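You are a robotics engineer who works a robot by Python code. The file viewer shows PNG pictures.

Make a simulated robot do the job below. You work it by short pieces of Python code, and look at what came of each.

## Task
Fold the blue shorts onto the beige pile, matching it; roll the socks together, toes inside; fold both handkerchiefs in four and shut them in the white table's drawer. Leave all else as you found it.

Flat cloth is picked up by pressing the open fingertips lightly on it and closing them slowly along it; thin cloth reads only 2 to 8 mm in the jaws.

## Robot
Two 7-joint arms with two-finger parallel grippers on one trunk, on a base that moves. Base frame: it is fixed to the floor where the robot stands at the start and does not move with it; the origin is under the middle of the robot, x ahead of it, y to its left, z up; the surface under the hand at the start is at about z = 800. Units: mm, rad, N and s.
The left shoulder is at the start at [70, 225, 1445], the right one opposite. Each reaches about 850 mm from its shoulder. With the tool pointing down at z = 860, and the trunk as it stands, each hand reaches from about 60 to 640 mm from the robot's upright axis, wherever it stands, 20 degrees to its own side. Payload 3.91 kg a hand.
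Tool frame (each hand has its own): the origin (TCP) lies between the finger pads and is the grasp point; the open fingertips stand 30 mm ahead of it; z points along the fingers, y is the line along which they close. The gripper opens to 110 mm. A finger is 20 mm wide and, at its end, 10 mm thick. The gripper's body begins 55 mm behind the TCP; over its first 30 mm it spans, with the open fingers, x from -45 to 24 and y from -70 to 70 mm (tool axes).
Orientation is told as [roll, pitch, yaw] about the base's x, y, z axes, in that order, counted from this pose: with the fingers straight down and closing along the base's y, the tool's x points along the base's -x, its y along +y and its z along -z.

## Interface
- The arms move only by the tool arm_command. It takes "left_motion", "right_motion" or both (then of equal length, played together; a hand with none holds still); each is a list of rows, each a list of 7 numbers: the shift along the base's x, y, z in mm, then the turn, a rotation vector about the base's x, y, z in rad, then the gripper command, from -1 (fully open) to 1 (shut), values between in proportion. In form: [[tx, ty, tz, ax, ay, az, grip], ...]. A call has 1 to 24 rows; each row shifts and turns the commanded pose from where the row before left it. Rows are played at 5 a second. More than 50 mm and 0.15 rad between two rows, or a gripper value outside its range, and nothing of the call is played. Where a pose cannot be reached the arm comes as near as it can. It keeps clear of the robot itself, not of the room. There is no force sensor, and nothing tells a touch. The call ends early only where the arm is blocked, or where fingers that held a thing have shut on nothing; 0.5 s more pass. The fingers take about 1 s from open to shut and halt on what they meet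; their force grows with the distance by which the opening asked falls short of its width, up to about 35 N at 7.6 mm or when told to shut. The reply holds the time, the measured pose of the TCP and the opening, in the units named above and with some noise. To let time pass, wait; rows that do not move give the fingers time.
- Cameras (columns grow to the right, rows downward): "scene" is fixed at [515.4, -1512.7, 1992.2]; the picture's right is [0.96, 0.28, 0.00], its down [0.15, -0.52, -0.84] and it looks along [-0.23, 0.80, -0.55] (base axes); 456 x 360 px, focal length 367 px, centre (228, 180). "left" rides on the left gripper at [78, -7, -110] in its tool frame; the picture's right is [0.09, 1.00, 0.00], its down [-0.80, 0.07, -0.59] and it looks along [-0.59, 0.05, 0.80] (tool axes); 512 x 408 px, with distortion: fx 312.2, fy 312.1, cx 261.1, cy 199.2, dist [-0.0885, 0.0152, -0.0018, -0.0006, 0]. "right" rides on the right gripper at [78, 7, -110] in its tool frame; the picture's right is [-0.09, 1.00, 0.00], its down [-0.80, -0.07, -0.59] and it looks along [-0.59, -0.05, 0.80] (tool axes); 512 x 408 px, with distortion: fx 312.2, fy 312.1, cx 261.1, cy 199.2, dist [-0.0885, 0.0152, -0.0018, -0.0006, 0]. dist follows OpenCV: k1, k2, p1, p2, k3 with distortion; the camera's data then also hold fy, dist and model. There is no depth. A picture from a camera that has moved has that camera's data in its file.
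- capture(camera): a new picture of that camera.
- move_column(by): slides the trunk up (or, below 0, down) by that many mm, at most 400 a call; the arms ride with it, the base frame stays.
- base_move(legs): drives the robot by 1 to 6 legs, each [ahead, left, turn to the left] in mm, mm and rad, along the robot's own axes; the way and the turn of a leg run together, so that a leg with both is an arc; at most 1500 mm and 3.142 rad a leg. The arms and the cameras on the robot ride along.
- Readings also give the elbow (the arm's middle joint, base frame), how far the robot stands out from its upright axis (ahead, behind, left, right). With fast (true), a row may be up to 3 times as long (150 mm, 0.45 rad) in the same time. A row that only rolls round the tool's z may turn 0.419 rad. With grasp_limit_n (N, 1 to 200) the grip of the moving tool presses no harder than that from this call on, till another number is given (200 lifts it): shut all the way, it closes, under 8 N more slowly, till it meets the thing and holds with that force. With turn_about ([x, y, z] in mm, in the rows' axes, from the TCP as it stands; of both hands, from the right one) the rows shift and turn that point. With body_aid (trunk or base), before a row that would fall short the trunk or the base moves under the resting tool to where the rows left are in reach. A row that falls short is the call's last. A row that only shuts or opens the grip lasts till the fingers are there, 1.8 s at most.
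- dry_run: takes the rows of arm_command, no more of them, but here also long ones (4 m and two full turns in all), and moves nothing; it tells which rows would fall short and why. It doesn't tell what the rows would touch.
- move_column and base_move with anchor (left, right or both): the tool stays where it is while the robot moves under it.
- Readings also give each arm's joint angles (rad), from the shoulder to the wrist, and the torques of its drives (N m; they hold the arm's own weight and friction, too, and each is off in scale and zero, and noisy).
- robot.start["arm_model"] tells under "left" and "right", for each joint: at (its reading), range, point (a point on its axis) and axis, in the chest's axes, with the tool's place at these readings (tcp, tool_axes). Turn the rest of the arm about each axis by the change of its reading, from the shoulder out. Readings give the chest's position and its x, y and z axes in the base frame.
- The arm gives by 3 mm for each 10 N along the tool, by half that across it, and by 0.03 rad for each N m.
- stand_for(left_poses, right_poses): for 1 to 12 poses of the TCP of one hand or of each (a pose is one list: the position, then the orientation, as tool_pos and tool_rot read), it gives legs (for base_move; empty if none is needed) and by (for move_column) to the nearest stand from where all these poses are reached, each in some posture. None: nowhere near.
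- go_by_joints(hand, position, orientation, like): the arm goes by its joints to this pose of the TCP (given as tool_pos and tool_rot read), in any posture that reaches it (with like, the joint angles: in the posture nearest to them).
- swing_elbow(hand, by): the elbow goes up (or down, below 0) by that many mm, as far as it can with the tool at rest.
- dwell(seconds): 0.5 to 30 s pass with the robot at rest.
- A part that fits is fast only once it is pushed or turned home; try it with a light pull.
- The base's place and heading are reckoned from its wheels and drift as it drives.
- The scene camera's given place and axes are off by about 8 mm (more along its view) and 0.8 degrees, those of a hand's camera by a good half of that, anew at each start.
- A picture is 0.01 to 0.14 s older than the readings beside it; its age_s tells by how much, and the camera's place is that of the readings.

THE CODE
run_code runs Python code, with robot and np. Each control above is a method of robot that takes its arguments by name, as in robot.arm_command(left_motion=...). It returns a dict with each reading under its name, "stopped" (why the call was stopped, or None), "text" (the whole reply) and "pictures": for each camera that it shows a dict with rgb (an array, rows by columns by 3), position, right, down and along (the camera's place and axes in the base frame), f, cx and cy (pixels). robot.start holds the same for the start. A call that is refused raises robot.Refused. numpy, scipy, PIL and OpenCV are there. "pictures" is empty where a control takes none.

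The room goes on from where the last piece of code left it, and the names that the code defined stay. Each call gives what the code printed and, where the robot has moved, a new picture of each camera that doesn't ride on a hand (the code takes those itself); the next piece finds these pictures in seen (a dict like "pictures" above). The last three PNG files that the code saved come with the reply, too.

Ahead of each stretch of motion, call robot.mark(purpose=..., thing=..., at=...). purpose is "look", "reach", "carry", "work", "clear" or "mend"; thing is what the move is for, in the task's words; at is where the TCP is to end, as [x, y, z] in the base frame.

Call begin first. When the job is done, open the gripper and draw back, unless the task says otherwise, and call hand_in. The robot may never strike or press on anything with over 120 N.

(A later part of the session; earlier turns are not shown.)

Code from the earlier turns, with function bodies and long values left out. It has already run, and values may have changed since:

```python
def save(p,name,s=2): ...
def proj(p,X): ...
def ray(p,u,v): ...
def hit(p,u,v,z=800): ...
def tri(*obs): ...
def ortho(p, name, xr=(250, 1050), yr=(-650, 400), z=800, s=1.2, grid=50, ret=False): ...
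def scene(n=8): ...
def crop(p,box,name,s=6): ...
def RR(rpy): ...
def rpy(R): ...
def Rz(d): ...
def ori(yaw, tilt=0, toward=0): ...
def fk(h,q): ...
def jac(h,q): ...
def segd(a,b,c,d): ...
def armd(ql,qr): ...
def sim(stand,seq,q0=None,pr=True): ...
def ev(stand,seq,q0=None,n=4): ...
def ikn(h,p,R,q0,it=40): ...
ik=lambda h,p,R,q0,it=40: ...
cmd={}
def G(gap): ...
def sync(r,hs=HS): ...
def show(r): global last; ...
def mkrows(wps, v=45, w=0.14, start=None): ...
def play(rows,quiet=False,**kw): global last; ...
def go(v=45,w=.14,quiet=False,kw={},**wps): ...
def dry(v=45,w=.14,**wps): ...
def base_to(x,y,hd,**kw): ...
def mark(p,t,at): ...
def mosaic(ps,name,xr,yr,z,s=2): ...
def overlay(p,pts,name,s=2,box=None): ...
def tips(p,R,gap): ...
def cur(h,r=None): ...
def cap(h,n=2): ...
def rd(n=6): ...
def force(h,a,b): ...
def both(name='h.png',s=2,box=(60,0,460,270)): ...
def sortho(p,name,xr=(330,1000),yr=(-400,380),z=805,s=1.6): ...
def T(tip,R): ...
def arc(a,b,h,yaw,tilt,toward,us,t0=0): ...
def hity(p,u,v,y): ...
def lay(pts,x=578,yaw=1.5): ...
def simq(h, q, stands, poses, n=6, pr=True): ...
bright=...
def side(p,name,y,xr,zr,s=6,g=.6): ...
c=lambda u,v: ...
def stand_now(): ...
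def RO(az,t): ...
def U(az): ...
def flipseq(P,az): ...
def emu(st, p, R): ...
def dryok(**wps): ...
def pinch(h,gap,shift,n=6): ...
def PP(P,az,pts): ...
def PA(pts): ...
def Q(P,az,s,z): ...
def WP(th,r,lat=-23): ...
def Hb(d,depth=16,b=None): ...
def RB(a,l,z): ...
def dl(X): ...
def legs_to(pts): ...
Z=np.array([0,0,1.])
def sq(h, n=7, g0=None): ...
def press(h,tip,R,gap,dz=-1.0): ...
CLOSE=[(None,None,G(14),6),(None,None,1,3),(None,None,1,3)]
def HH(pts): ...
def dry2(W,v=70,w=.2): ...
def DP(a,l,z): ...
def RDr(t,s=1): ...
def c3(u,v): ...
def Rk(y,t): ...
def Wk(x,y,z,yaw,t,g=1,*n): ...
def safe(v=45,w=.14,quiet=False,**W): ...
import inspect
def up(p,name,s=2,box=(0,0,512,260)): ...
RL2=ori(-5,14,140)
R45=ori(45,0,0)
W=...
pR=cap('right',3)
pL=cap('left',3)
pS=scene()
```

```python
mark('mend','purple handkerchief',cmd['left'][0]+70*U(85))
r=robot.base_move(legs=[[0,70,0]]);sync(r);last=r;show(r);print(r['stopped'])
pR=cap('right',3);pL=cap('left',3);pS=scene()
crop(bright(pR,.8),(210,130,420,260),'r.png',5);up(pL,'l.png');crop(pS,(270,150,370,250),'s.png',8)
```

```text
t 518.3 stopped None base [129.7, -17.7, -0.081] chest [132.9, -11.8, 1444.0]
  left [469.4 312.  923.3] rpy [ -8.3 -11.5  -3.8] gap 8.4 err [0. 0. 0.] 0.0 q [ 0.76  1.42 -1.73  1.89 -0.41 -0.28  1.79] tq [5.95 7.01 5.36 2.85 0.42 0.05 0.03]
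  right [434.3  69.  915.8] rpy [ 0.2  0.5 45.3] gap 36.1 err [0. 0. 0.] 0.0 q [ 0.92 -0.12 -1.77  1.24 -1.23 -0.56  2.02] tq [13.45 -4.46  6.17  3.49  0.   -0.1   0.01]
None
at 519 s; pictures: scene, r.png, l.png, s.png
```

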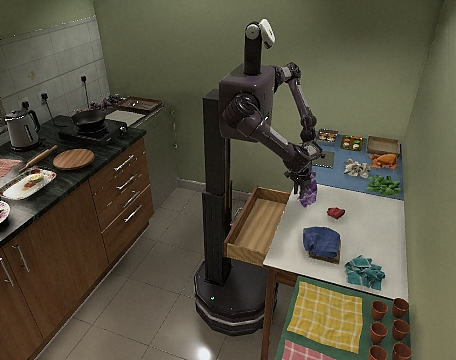

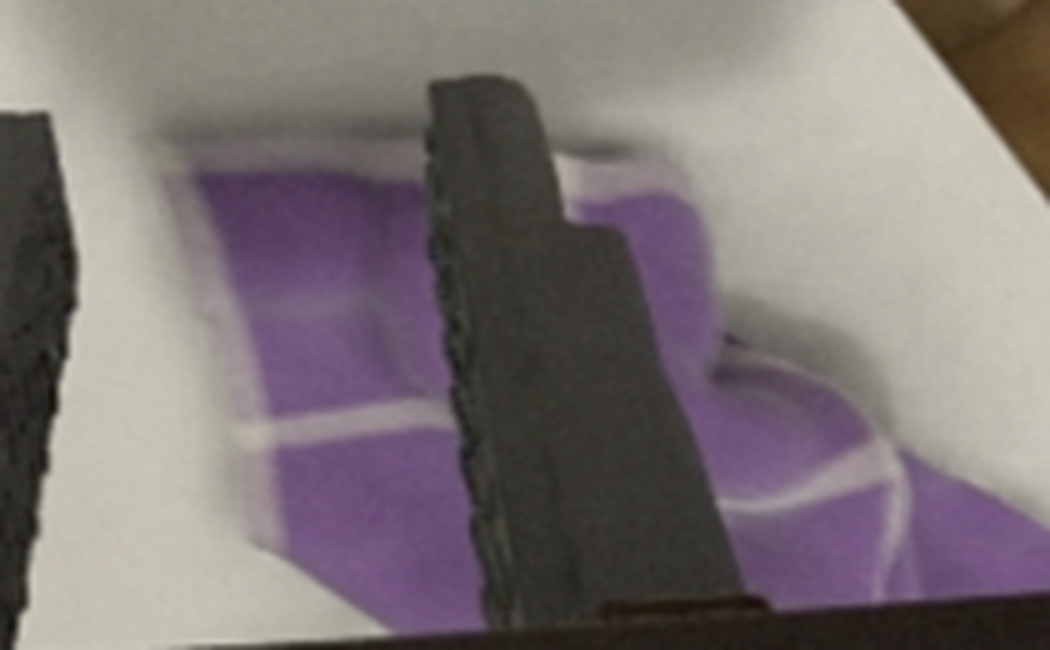

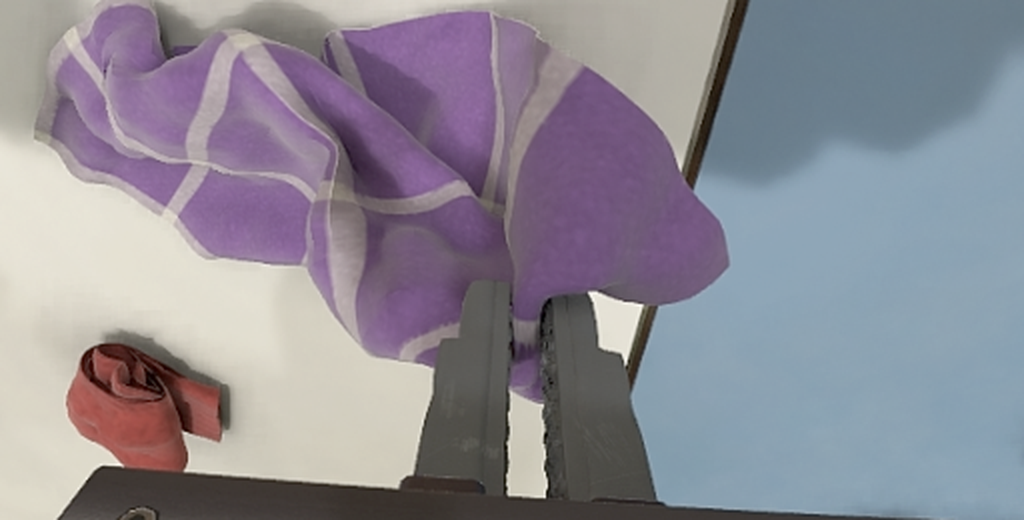

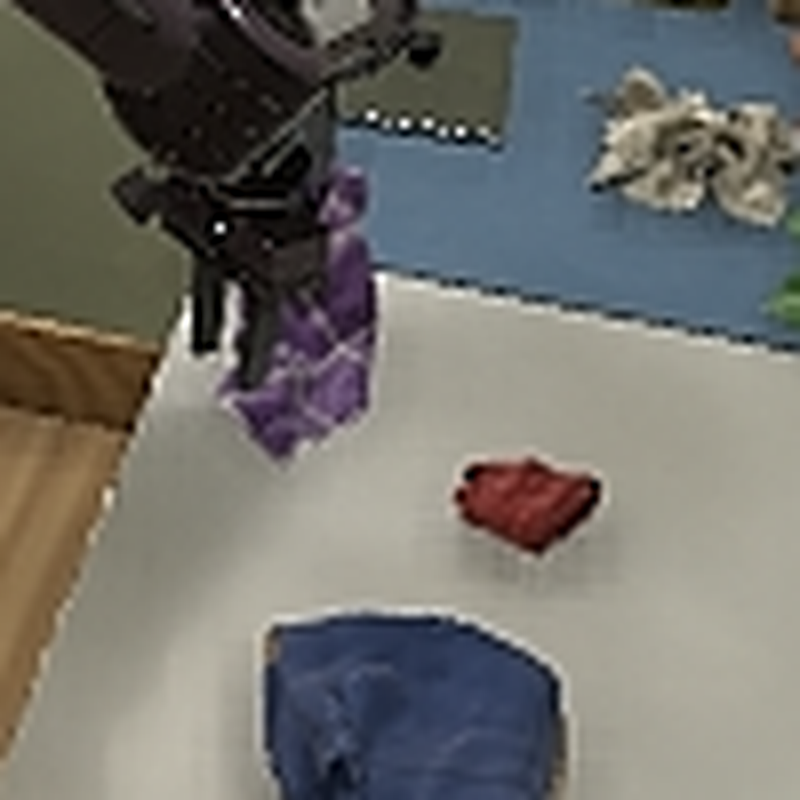

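```python
ortho(bright(pR,.8),'o1.png',(400,560),(50,210),803,5,20)
D=hit(pR,238,158.5,803);E=hit(pR,290,158,808);E2=hit(pR,346,161,803);F=hit(pR,257,217,803)
print(D,E,E2,F,tri((pR,238,158.5),(pL,17,68)))
e1=(E2-D)[:2];e1/=np.linalg.norm(e1);az=np.degrees(np.arctan2(e1[1],e1[0]));print(az)
Rp=ori(az-90);tipD=D+22*U(az)+7*U(az-90);tipD[2]=801.5;print(tipD)
dry2(dict(right=[(T(tipD+Z*25,Rp),Rp,G(36)),(T(tipD,Rp),Rp,None)]),20)
```

```text
[476.23  79.44 803.  ] [447.42 108.96 808.  ] [421.73 147.97 803.  ] [513.13 129.77 803.  ] (array([476.53,  79.46, 803.05]), [array([-0.2,  0.3]), array([-0.1, -0.4])])
128.4926399566551
[468.02 101.01 801.5 ]
6 rows right hand would fall short: row 4, 5, 6 (row 4: the arm would meet the robot's body; short by 19.0 mm and 0.035 rad; the last pose is in reach with the trunk moved by -100.0 mm; with body_aid the robot looks for a place from which the rows are in reach)
at 519 s; pictures: scene, o1.png
```

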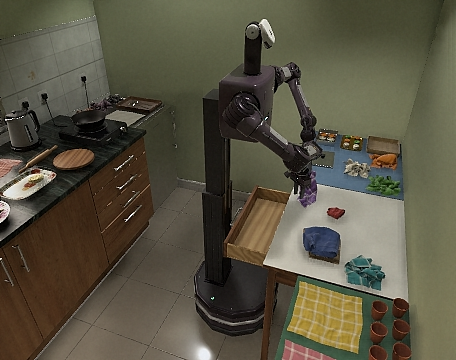

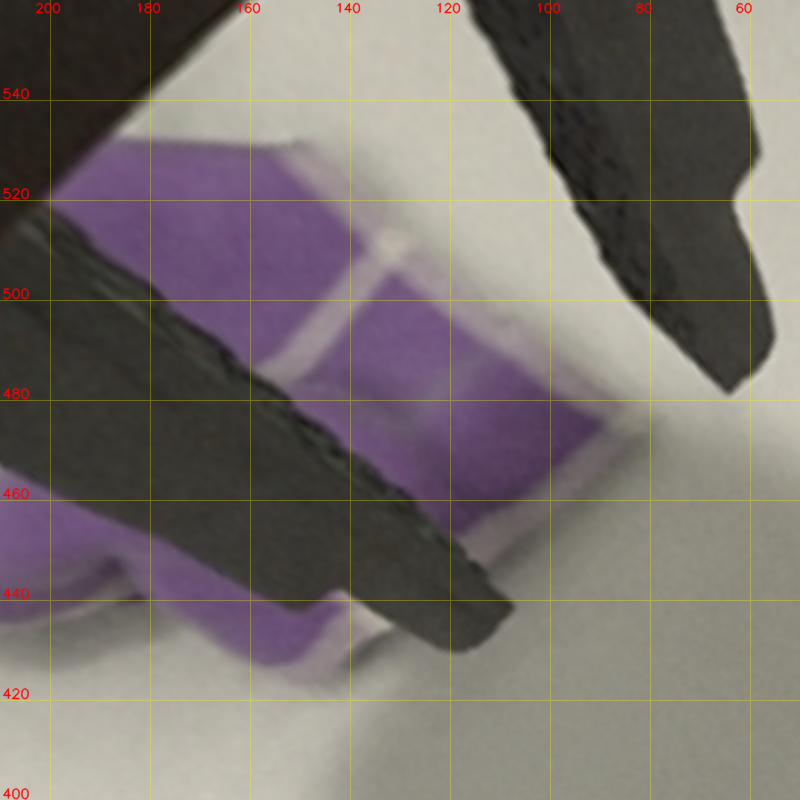

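```python
mark('reach','purple handkerchief',T(tipD,Rp))
r=robot.move_column(by=-130,anchor='both');sync(r);last=r;show(r);print(r['stopped'])
dry2(dict(right=[(T(tipD+Z*25,Rp),Rp,G(36)),(T(tipD,Rp),Rp,None)]),20)
r=safe(v=25,right=[(T(tipD+Z*30,Rp),Rp,G(36)),(T(tipD+Z*16,Rp),Rp,None)])
pR=cap('right',3);pL=cap('left',3)
crop(bright(pR,.8),(160,80,400,260),'r.png',4);up(pL,'l.png')
ortho(bright(pR,.8),'o1.png',(420,540),(50,170),803,6,20)
```

```text
t 521.1 stopped None base [129.7, -18.0, -0.083] chest [132.3, -15.6, 1314.0]
  left [469.5 309.7 925.1] rpy [ -8.2 -11.5  -3.9] gap 8.4 err [0. 0. 0.] 0.0 q [ 0.92  1.72 -1.52  2.22 -0.77 -0.22  1.94] tq [ 3.78  6.07  5.76  1.63  0.58 -0.02 -0.06]
  right [434.5  67.1 917.2] rpy [ 0.3  0.4 45.2] gap 36.1 err [0. 0. 0.] 0.0 q [ 1.24 -0.12 -1.72  1.58 -1.47 -0.33  2.4 ] tq [13.39 -3.07  7.62  1.95  0.05 -0.07 -0.05]
None
6 rows every row is in reach
t 522.2 stopped None base [129.7, -17.9, -0.083] chest [132.3, -15.3, 1313.1]
  left [469.4 309.9 924.4] rpy [ -8.2 -11.6  -3.9] gap 8.4 err [-0.1  0.2 -0.7] 0.1 q [ 0.92  1.72 -1.52  2.23 -0.77 -0.23  1.94] tq [ 4.12  6.01  6.18  1.72  0.56  0.02 -0.02]
  right [468.  101.6 846.3] rpy [-0.2  0.1 38.6] gap 36.1 err [-0.   0.6 -1.2] 0.2 q [ 1.2  -0.28 -1.89  1.22 -1.24 -0.27  2.32] tq [13.88 -3.72  6.9   1.58  0.   -0.07 -0.06]
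at 522 s; pictures: scene, r.png, l.png, o1.png
```

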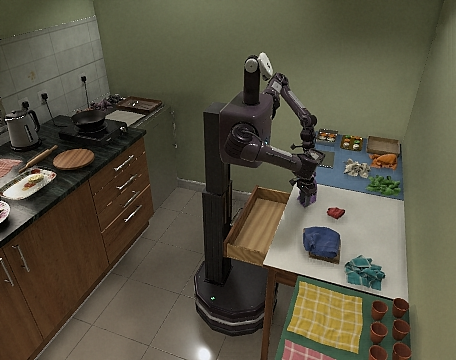

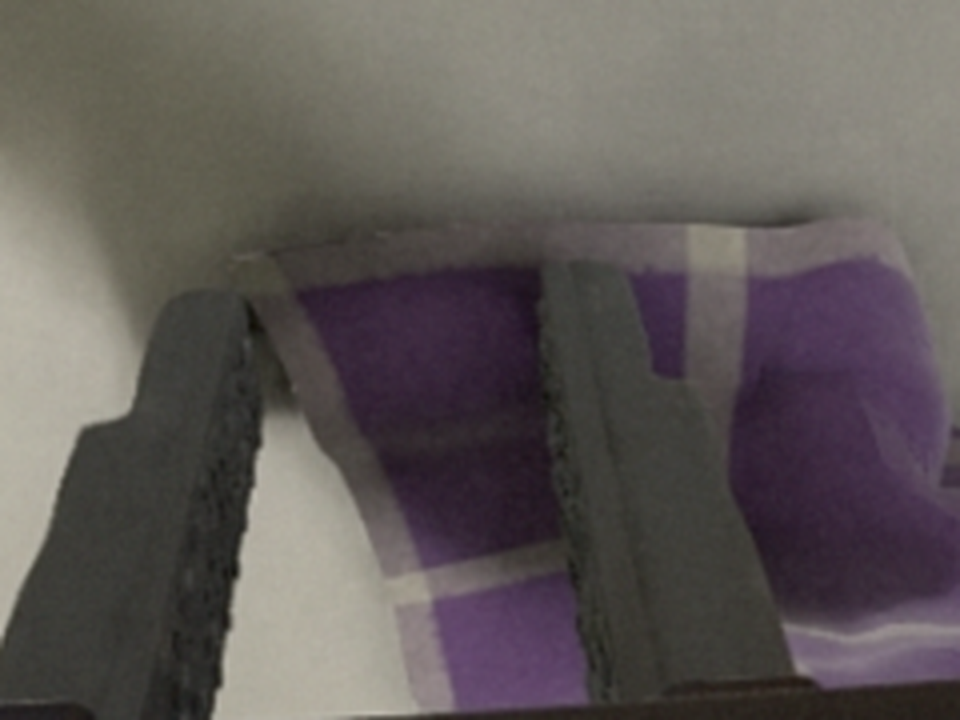

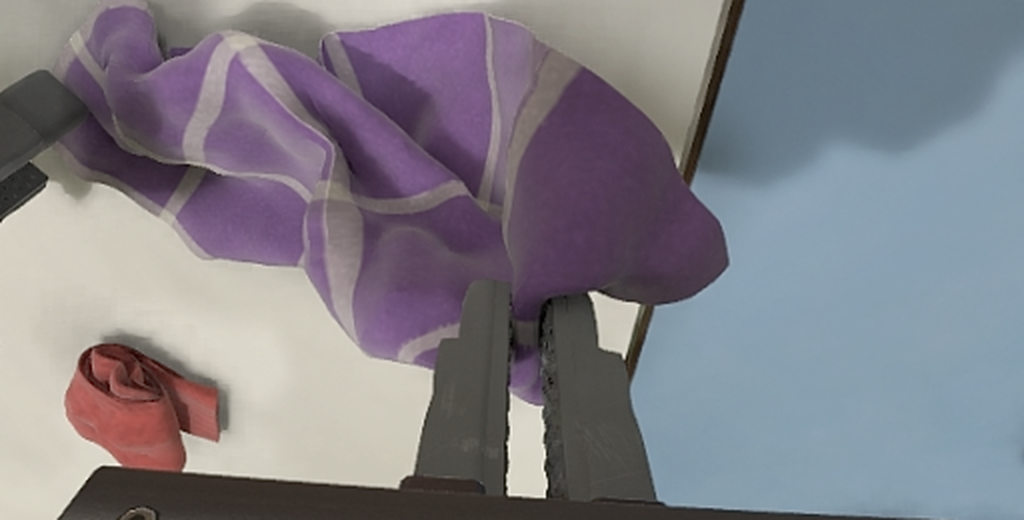

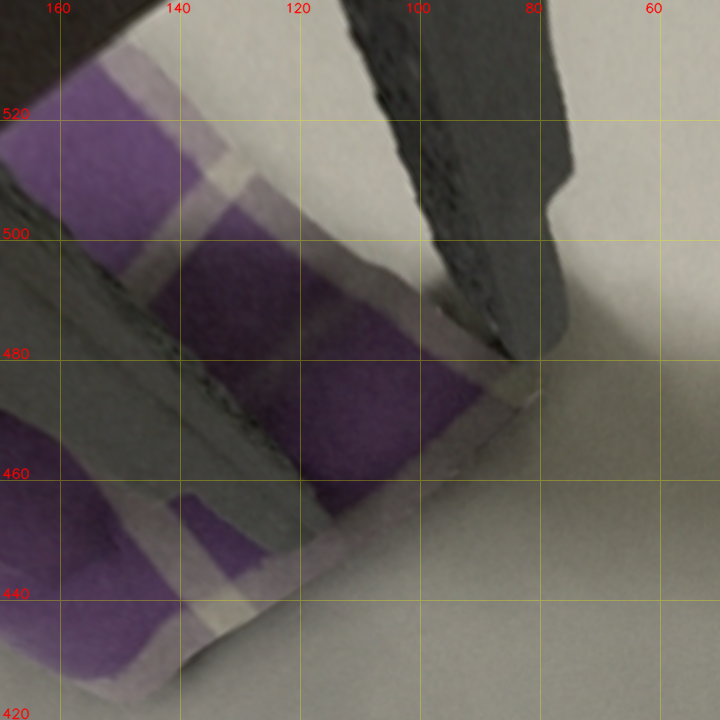

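```python
tipD=np.array([476,79.2,801.3])+24*U(az)+6*U(az-90)
mark('reach','purple handkerchief',T(tipD,Rp))
r=press('right',tipD,Rp,36);show(r)
```

```text
t 523.0 stopped None base [129.7, -18.0, -0.083] chest [132.1, -15.4, 1313.1]
  left [469.3 309.9 924.3] rpy [ -8.2 -11.6  -3.9] gap 8.4 err [-0.2  0.2 -0.8] 0.1 q [ 0.92  1.72 -1.52  2.22 -0.77 -0.22  1.94] tq [ 3.87  6.03  5.98  1.62  0.59  0.   -0.02]
  right [465.7 101.3 831.4] rpy [-0.1  0.  38.6] gap 36.1 err [-0.1  0.2 -0.1] 0.2 q [ 1.17 -0.28 -1.92  1.18 -1.21 -0.28  2.3 ] tq [13.45 -3.46  6.15  1.45  0.04  0.06 -0.07]
[-0.04 -0.12 -2.08]
t 523.0 stopped None base [129.7, -18.0, -0.083] chest [132.1, -15.4, 1313.1]
  left [469.3 309.9 924.3] rpy [ -8.2 -11.6  -3.9] gap 8.4 err [-0.2  0.2 -0.8] 0.1 q [ 0.92  1.72 -1.52  2.22 -0.77 -0.22  1.94] tq [ 3.87  6.03  5.98  1.62  0.59  0.   -0.02]
  right [465.7 101.3 831.4] rpy [-0.1  0.  38.6] gap 36.1 err [-0.1  0.2 -0.1] 0.2 q [ 1.17 -0.28 -1.92  1.18 -1.21 -0.28  2.3 ] tq [13.45 -3.46  6.15  1.45  0.04  0.06 -0.07]
at 523 s; pictures: scene
```

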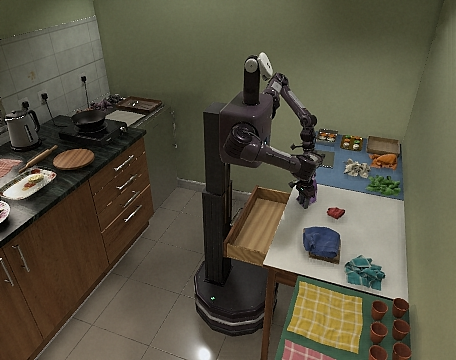

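```python
r0=last
r=go(right=[(cmd['right'][0]-Z*1.2,None,None,1)]+CLOSE)
pR=cap('right',3);pL=cap('left',3)
crop(bright(pR,.8),(160,80,400,260),'r.png',4);up(pL,'l.png')
```

```text
t 527.7 stopped None base [129.7, -18.0, -0.083] chest [131.8, -15.3, 1313.1]
  left [469.3 310.  924.1] rpy [ -8.3 -11.6  -3.9] gap 8.4 err [-0.2  0.3 -1. ] 0.1 q [ 0.92  1.72 -1.52  2.22 -0.77 -0.22  1.94] tq [ 4.15  6.49  6.24  1.86  0.5   0.04 -0.02]
  right [466.  101.4 831.1] rpy [ 0.3  0.1 38.8] gap 1.8 err [0.2 0.3 0.8] 0.4 q [ 1.17 -0.28 -1.91  1.18 -1.21 -0.27  2.29] tq [13.24 -3.01  5.45  1.1  -0.2  -0.07  0.01]
at 528 s; pictures: scene, r.png, l.png
```

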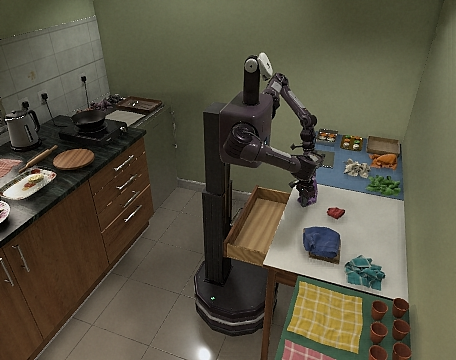

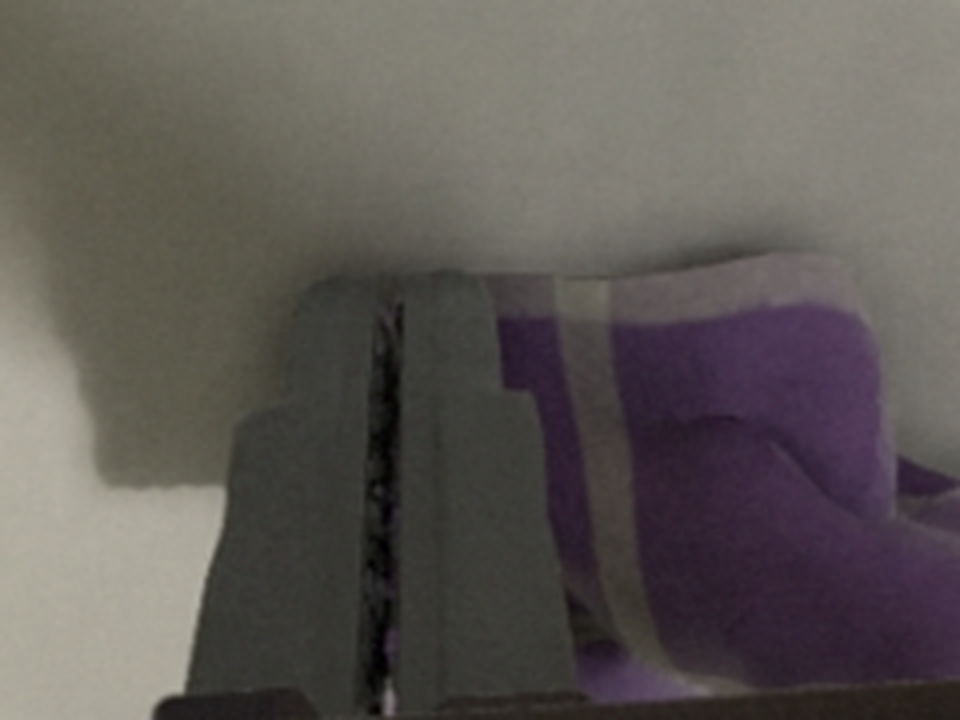

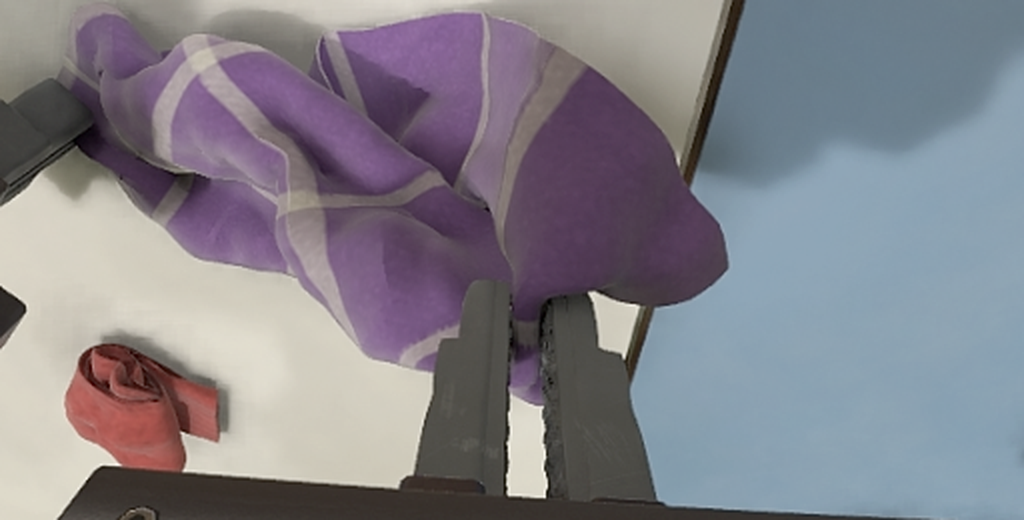

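```python
RLo=ori(-35,25,110);Rr=ori(15,8,-130)
mark('work','purple handkerchief',(500,20,1180))
W=dict(left=[(None,None,G(35),2),((465,335,960),ori(-15,18,125),G(40)),((470,345,985),RLo,G(40))],
       right=[(cmd['right'][0]+Z*15,None,None),((472,92,890),ori(30,3,-130),None),((485,60,975),Rr,None)])
r=safe(v=35,**W)
r=robot.move_column(by=131);sync(r);last=r;show(r)
def Rside(az,tilt):  # tool points along azimuth az, leaning by tilt from the vertical, camera underneath
    return ori(az,tilt,az+180)
for tz in (1130,1160):
  for yaw in (-20,-45,-70):
    R=ori(yaw,15,-140)
    print(tz,yaw,end=' ');dry2(dict(right=[(T((520,0,tz),R),R,None)],left=[((480,260,1040),Rside(-75,65),None)]),40,.14)
```

```text
t 529.8 stopped None base [129.7, -17.9, -0.083] chest [132.3, -15.2, 1314.0]
  left [470.  345.7 984.4] rpy [-15.  -20.5 -32.2] gap 40.5 err [-0.   0.7 -0.6] 0.3 q [ 0.98  1.91 -1.45  2.13 -0.82  0.28  1.29] tq [2.92 6.83 7.21 0.61 0.5  0.19 0.06]
  right [484.9  59.9 974.5] rpy [ 4.5 -6.7 14.8] gap 1.8 err [-0.1 -0.1 -0.5] 0.2 q [ 1.51 -0.01 -1.76  1.73 -1.29 -0.2   2.95] tq [15.35  0.29  8.15  0.65  0.11 -0.06  0.01]
t 531.9 stopped None base [129.7, -18.0, -0.083] chest [132.9, -15.0, 1444.2]
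  left [ 470.8  345.8 1114. ] rpy [-15.  -20.4 -32.2] gap 40.5 err [0. 0. 0.] 0.0 q [ 0.99  1.91 -1.46  2.13 -0.83  0.27  1.29] tq [3.33 7.03 7.31 0.81 0.45 0.34 0.03]
  right [ 484.8   60.  1104.2] rpy [ 4.5 -6.7 14.8] gap 1.8 err [0. 0. 0.] 0.0 q [ 1.51 -0.01 -1.77  1.73 -1.29 -0.2   2.95] tq [16.    0.47  8.65  0.74  0.08 -0.03  0.04]
1130 -20 7 rows right hand would fall short: row 3, 4, 5, 6, 7 (row 3: joint 5, 7 at its end (1 is at the shoulder); short by 13.0 mm and 0.087 rad; another posture of the arm reaches the last pose; with body_aid the robot looks for a place from which the rows are in reach)
1130 -45 8 rows right hand would fall short: row 2, 3, 4, 5, 6, 7, 8 (row 2: joint 5, 7 at its end (1 is at the shoulder); short by 8.0 mm and 0.105 rad; another posture of the arm reaches the last pose; with body_aid the robot looks for a place from which the rows are in reach)
1130 -70 11 rows right hand would fall short: row 2, 3, 4, 5, 6, 7, 8, 9, 10, 11 (row 2: joint 5, 7 at its end (1 is at the shoulder); short by 6.0 mm and 0.105 rad; another posture of the arm reaches the last pose; with body_aid the robot looks for a place from which the rows are in reach)
1160 -20 7 rows right hand would fall short: row 2, 3, 4, 5, 6, 7 (row 2: joint 5, 7 at its end (1 is at the shoulder); short by 5.0 mm and 0.035 rad; another posture of the arm reaches the last pose; with body_aid the robot looks for a place from which the rows are in reach)
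1160 -45 8 rows right hand would fall short: row 2, 3, 4, 5, 6, 7, 8 (row 2: joint 5, 7 at its end (1 is at the shoulder); short by 11.0 mm and 0.105 rad; another posture of the arm reaches the last pose; with body_aid the robot looks for a place from which the rows are in reach)
1160 -70 11 rows right hand would fall short: row 2, 3, 4, 5, 6, 7, 8, 9, 10, 11 (row 2: joint 5, 7 at its end (1 is at the shoulder); short by 8.0 mm and 0.105 rad; another posture of the arm reaches the last pose; with body_aid the robot looks for a place from which the rows are in reach)
at 533 s; pictures: scene
```

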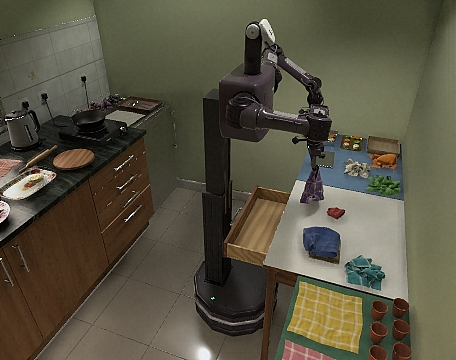

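```python
pR=cap('right',3);pL=cap('left',3);pS=scene()
up(pR,'r.png');up(pL,'l.png');crop(pS,(275,140,355,230),'s.png',10)
for h in ('left','right'):
    m=robot.start['arm_model'][h];js=m['joints'] if 'joints' in m else m
    print([np.round(j['range'],2).tolist() for j in js])
print(last['right_elbow'] if 'right_elbow' in last else [k for k in last])
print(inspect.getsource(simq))
```

```text
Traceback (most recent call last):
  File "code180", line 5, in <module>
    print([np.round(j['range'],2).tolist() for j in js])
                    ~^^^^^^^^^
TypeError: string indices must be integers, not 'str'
at 534 s; pictures: r.png, l.png, s.png
```

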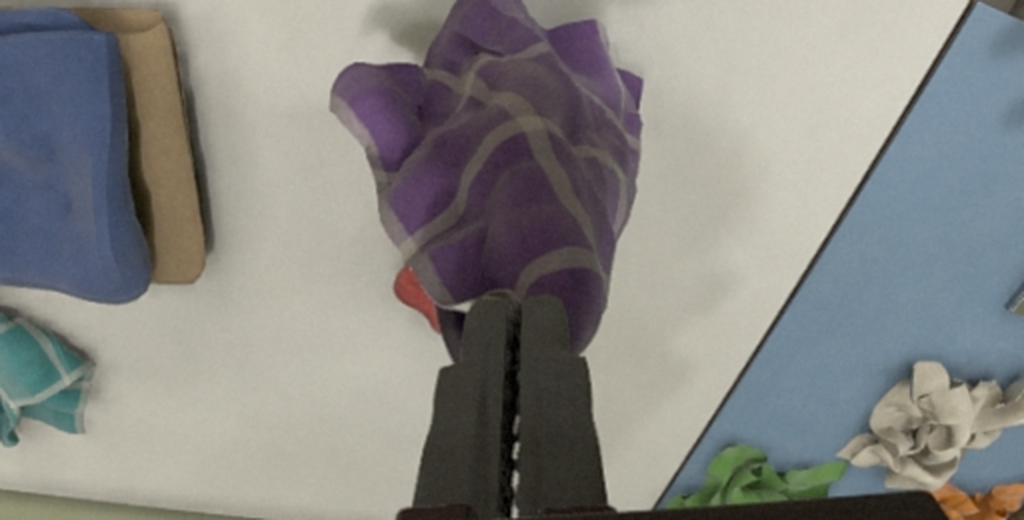

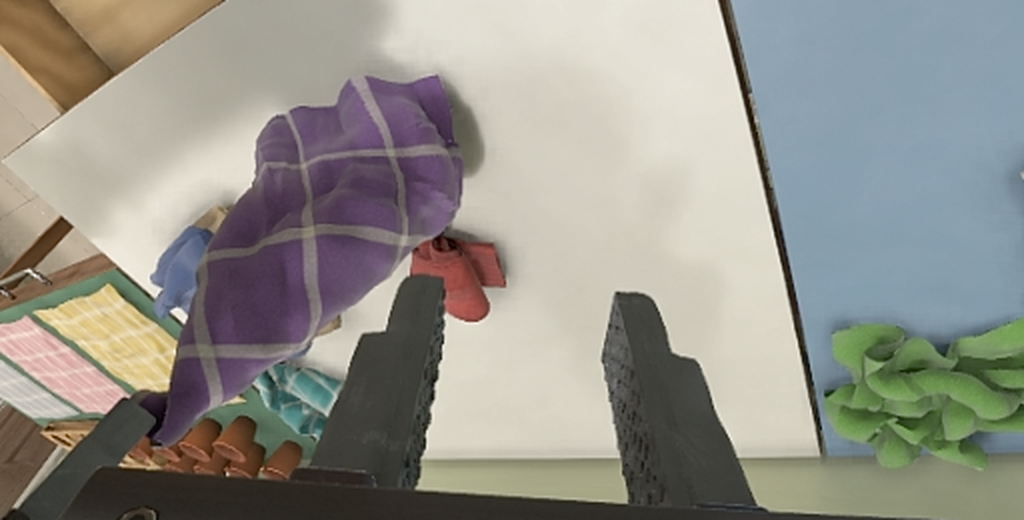

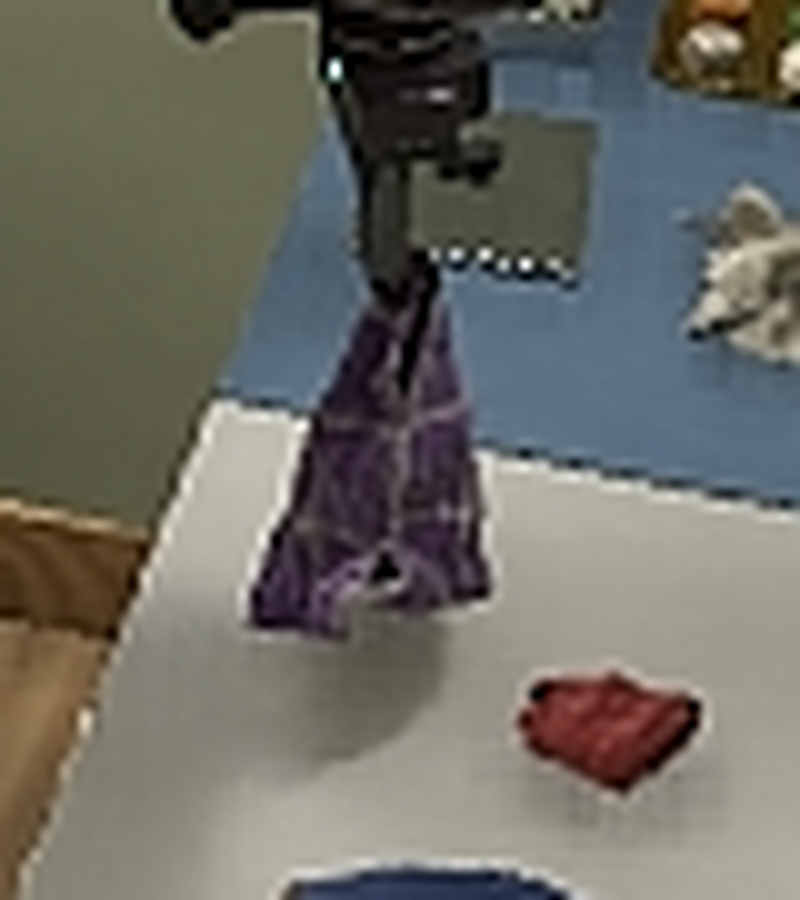

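```python
crop(bright(pR,.7),(150,0,350,170),'r.png',5);crop(bright(pL,.7),(60,20,260,230),'l.png',5)
m=robot.start['arm_model']['right'];print(m.keys() if hasattr(m,'keys') else m[0])
print({h:np.round(robot.start['arm_model'][h]['range'],2).tolist() for h in ('left','right')} if 'range' in m else '')
print([k for k in last])
for uv in [(167,50),(178,32),(210,33),(190,92),(205,130)]:
    print(uv,[ (z,hit(pR,*uv,z).round()[:2].tolist(),((proj(pS,hit(pR,*uv,z))-[275,140])*10).round().tolist()) for z in (870,900,930,960,1000)])
```

```text
dict_keys(['at', 'range', 'point', 'axis', 'slides', 'tcp', 'tool_axes'])
{'left': [[-1.15, 2.97], [-0.4, 2.57], [-2.57, 2.57], [0.03, 2.51], [-1.47, 1.47], [-2.01, 2.01], [-3.0, 3.0]], 'right': [[-1.15, 2.97], [-0.4, 2.57], [-2.57, 2.57], [0.03, 2.51], [-1.47, 1.47], [-2.01, 2.01], [-3.0, 3.0]]}
['stopped', 'text', 'time_s', 'left_tool_pos', 'left_tool_rot', 'left_finger_gap', 'left_joint angles', 'left_joint torques', 'left_elbow', 'right_tool_pos', 'right_tool_rot', 'right_finger_gap', 'right_joint angles', 'right_joint torques', 'right_elbow', 'trunk travel left (down, up)', 'robot x, y, heading', 'stands out', 'chest position', 'chest axes', 'pictures']
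(167, 50) [(870, [502.0, -11.0], [352.0, 700.0]), (900, [493.0, -7.0], [340.0, 644.0]), (930, [483.0, -3.0], [329.0, 587.0]), (960, [473.0, 2.0], [317.0, 529.0]), (1000, [460.0, 7.0], [301.0, 450.0])]
(178, 32) [(870, [484.0, -1.0], [316.0, 682.0]), (900, [476.0, 3.0], [308.0, 627.0]), (930, [468.0, 6.0], [299.0, 572.0]), (960, [460.0, 9.0], [291.0, 516.0]), (1000, [449.0, 14.0], [279.0, 440.0])]
(210, 33) [(870, [480.0, 30.0], [316.0, 645.0]), (900, [473.0, 31.0], [308.0, 594.0]), (930, [465.0, 31.0], [299.0, 542.0]), (960, [457.0, 32.0], [291.0, 490.0]), (1000, [447.0, 32.0], [279.0, 419.0])]
(190, 92) [(870, [544.0, 13.0], [441.0, 686.0]), (900, [531.0, 15.0], [422.0, 631.0]), (930, [517.0, 17.0], [403.0, 575.0]), (960, [504.0, 19.0], [383.0, 519.0]), (1000, [486.0, 22.0], [357.0, 442.0])]
(205, 130) [(870, [589.0, 33.0], [537.0, 679.0]), (900, [572.0, 33.0], [510.0, 625.0]), (930, [554.0, 33.0], [482.0, 570.0]), (960, [537.0, 33.0], [454.0, 514.0]), (1000, [513.0, 34.0], [417.0, 438.0])]
at 534 s; pictures: r.png, l.png
```

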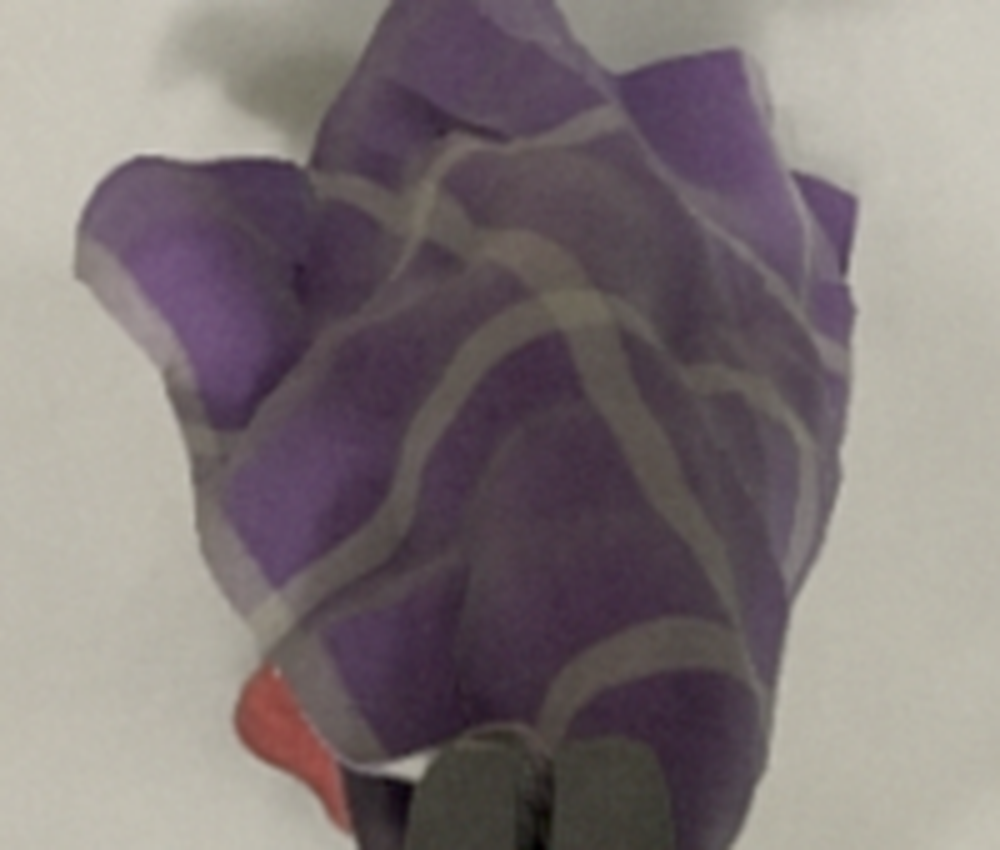

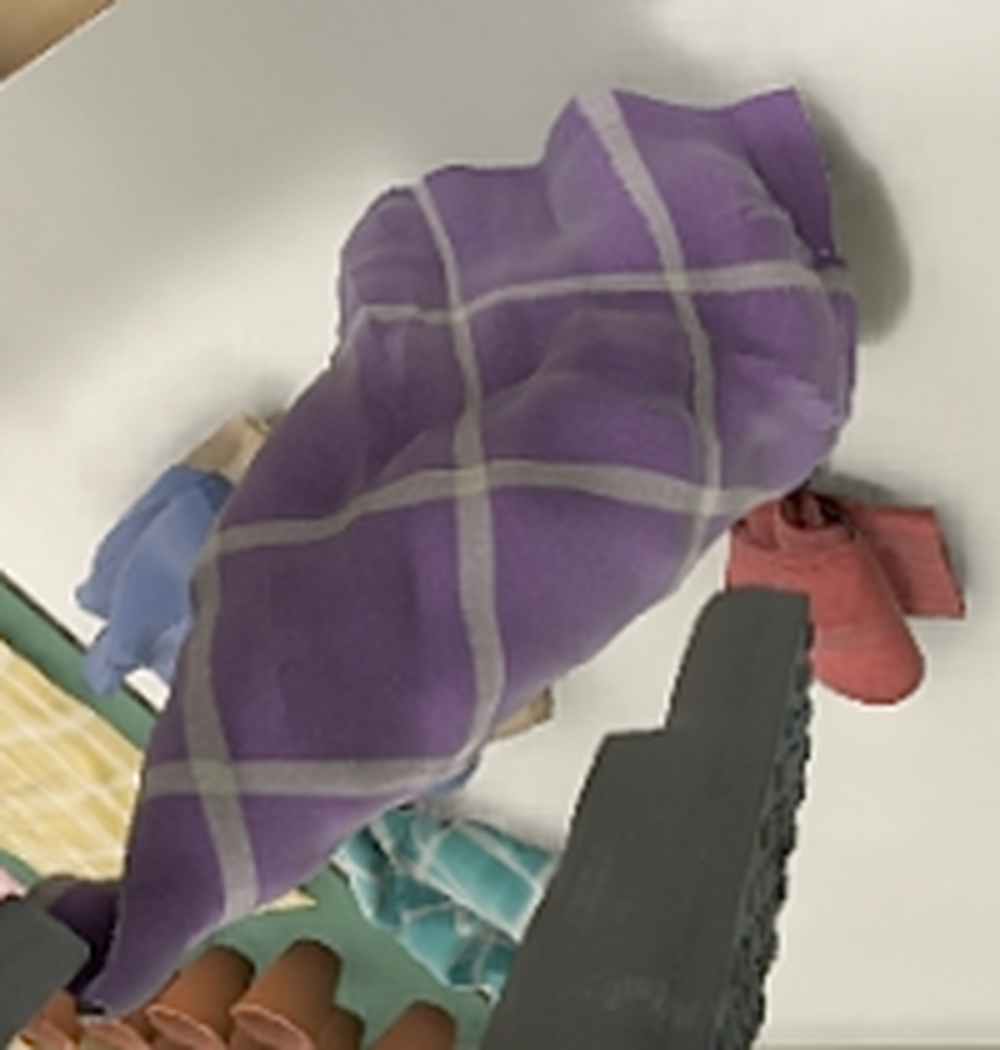

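```python
Ra=ori(18,8,-130);Rb=ori(30,8,-110);Rc=ori(40,8,-90)
RL1=ori(-20,20,120);RL2=ori(0,15,130)
W=dict(right=[(T((455,70,1030),Ra),Ra,None),(T((480,52,975),Ra),Ra,None),(T((535,10,930),Rb),Rb,None),(T((560,-35,910),Rc),Rc,None)],
       left=[((455,330,1090),RL1,G(36)),((440,300,1060),RL1,None),((420,250,1020),RL2,None),((405,190,985),RL2,None)])
mark('work','purple handkerchief',T((560,-35,910),Rc))
r=safe(v=28,**W)
pR=cap('right',3);pL=cap('left',3);pS=scene()
up(pR,'r.png');up(pL,'l.png');crop(pS,(270,150,370,250),'s.png',8)
```

```text
t 536.6 stopped None base [129.7, -18.0, -0.083] chest [132.9, -16.3, 1444.7]
  left [403.7 190.  985.9] rpy [-11.8  -9.7   0.8] gap 36.3 err [-1.3  0.   0.9] 0.3 q [ 0.77  1.41 -1.74  2.28 -0.49 -0.59  2.07] tq [4.13 5.22 4.37 5.   0.39 0.   0.03]
  right [559.6 -39.3 940.3] rpy [ 6.3 -5.  39.5] gap 1.8 err [-0.4 -0.1  0.6] 0.3 q [ 1.36  0.12 -2.14  1.36 -0.82 -0.04  2.05] tq [17.54 -1.06  6.75  0.4   0.13  0.07 -0.01]
at 537 s; pictures: scene, r.png, l.png, s.png
```

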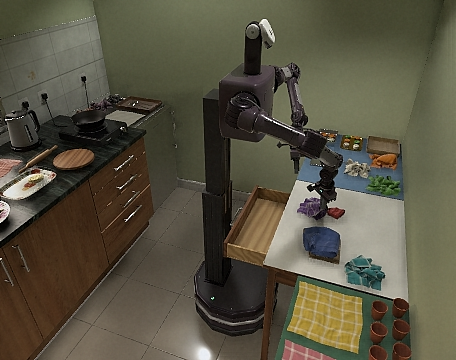

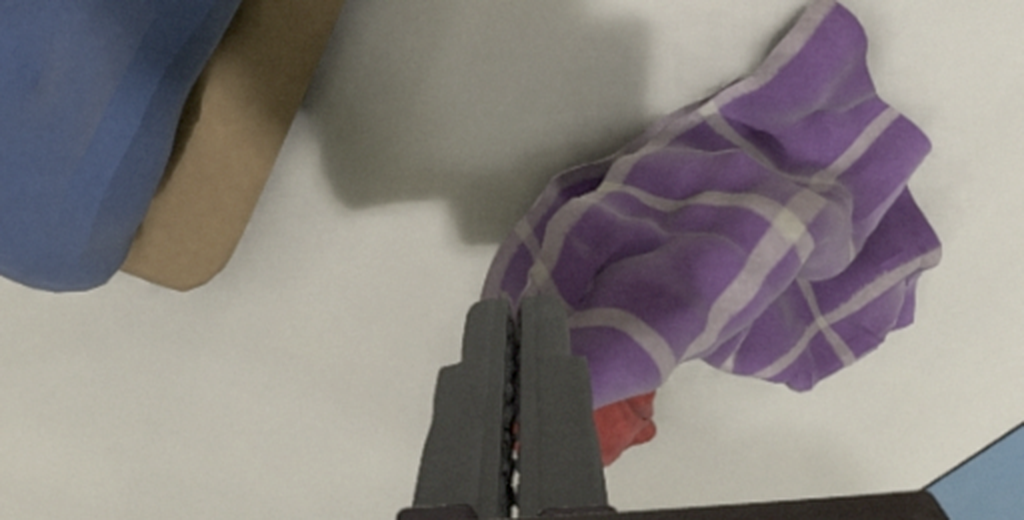

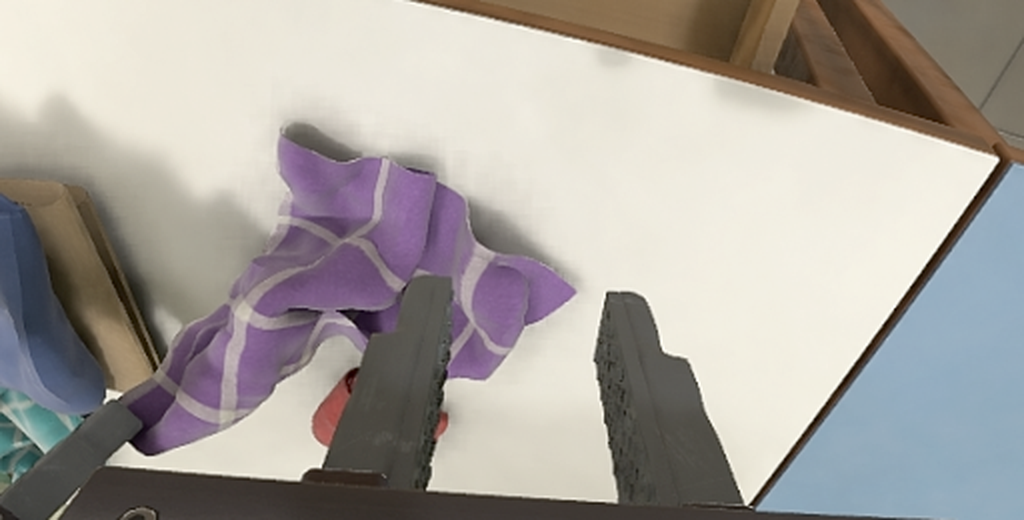

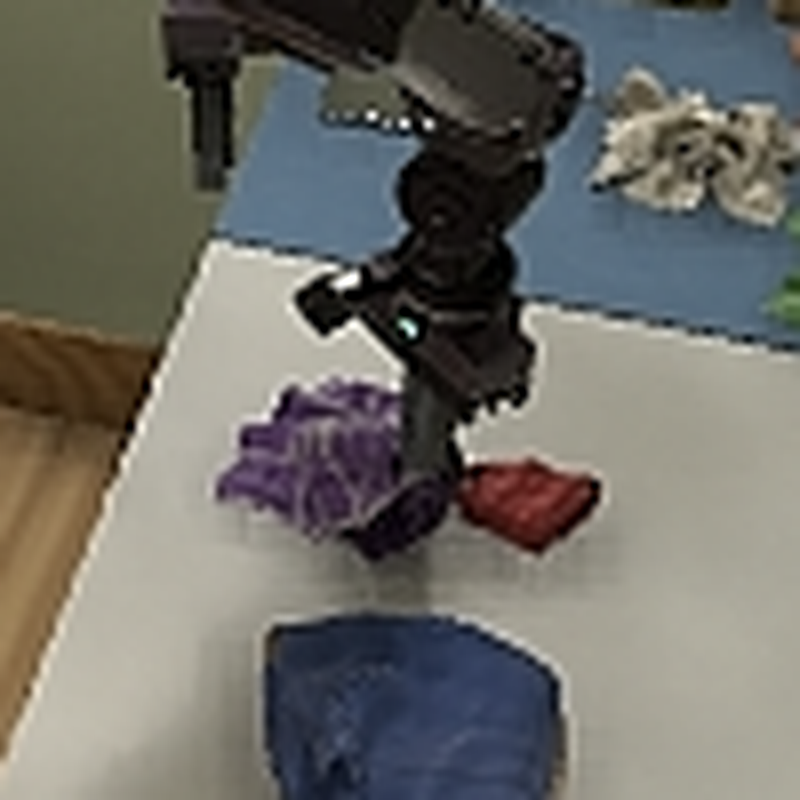

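```python
ortho(bright(pR,.8),'o1.png',(380,580),(-60,200),806,4,20)
ortho(bright(pL,.8),'o2.png',(380,580),(-60,200),806,4,20)
print(tri((pL,141,66),(pR,411,-1)))
print(tri((pL,142,109),(pR,352,54)))
print(tri((pL,193,79),(pR,446,55)))
crop(bright(pL,.8),(100,40,260,170),'l.png',6)
```

```text
(array([441.29,  28.08, 806.17]), [array([-0.5, -0.8]), array([-0.3,  1.3])])
(array([492.6 ,  18.78, 805.59]), [array([0.1, 0.2]), array([ 0. , -0.3])])
(array([447.88,  83.57, 806.75]), [array([0.2, 0.3]), array([ 0.1, -0.5])])
at 537 s; pictures: o1.png, o2.png, l.png
```

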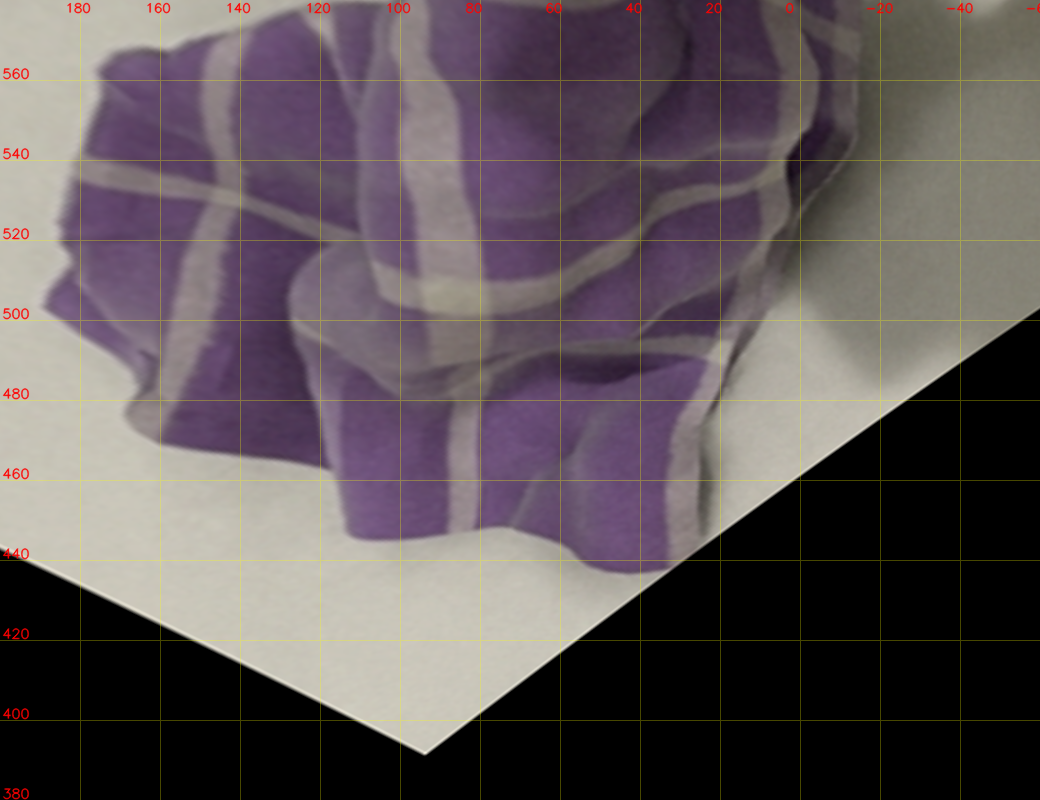

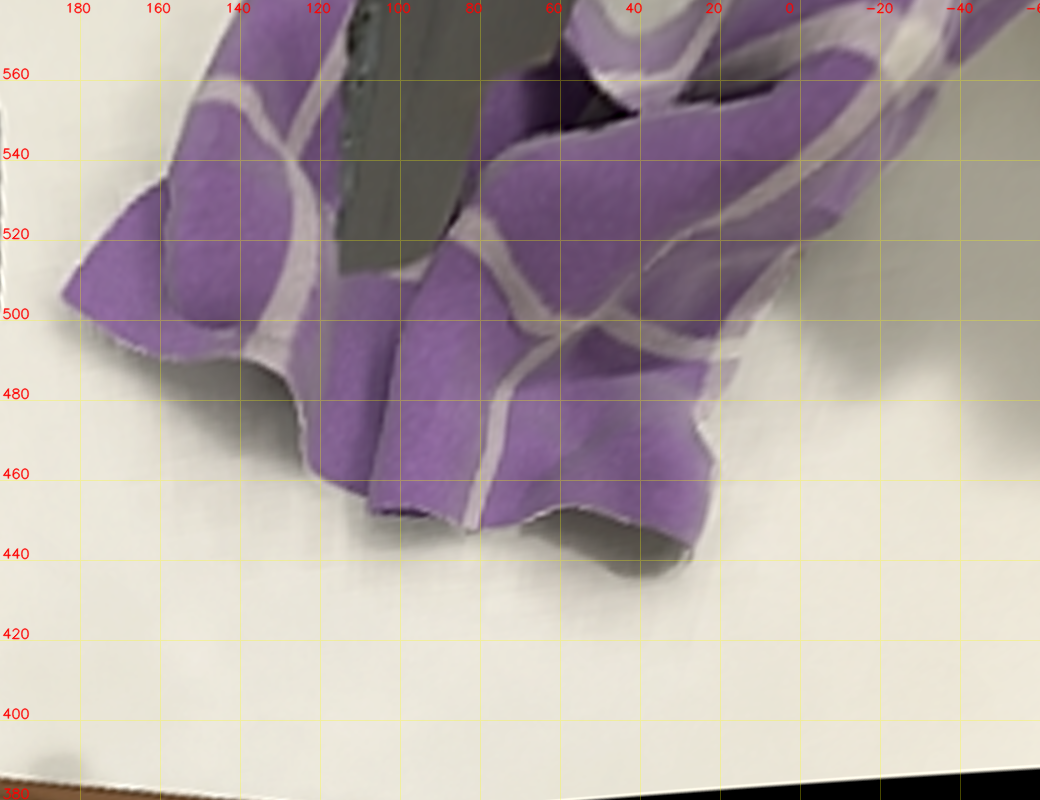

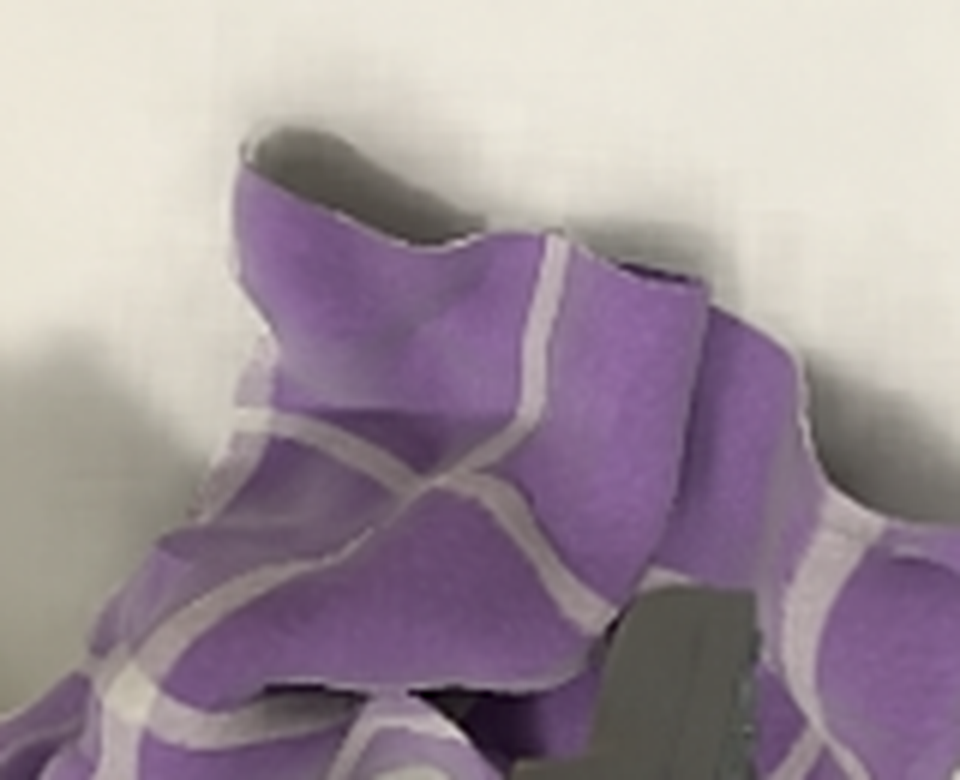

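```python
azA=-5;A=np.array([437,26,801.3]);RA=ori(azA-90);tipA=A+22*U(azA)+5*U(azA+90)
Rr=ori(45,24,-70)
W=dict(left=[((425,110,935),ori(-55,8,120),G(36)),(T(tipA+Z*45,RA),RA,None),(T(tipA+Z*24,RA),RA,None)],right=[(T((566,-38,905),Rr),Rr,None)])
mark('reach','purple handkerchief',T(tipA,RA))
dry2(dict(left=W['left']+[(T(tipA,RA),RA,None)],right=W['right']),35,.14)
r=safe(v=35,**W)
pR=cap('right',3);pL=cap('left',3)
crop(bright(pL,.8),(140,60,400,260),'l.png',4);up(pR,'r.png')
ortho(bright(pL,.8),'o1.png',(400,520),(-20,100),805,6,20)
```

```text
15 rows every row is in reach
t 540.8 stopped None base [129.7, -18.0, -0.083] chest [134.3, -18.6, 1444.8]
  left [458.6  28.3 856.5] rpy [ -0.1   0.1 -95. ] gap 36.3 err [-0.8 -0.8  1.2] 0.2 q [ 0.94  0.4  -1.91  1.49 -0.92 -0.53  1.02] tq [11.62 -0.26  5.75  3.67 -0.06 -0.02  0.  ]
  right [570.  -50.2 932.9] rpy [22.2 -9.9 43.1] gap 1.8 err [-0.2 -0.7  0.5] 0.2 q [ 1.31  0.23 -2.14  1.26 -0.64  0.27  1.81] tq [19.   -0.72  6.88  0.07  0.42  0.48  0.05]
at 541 s; pictures: scene, l.png, r.png, o1.png
```

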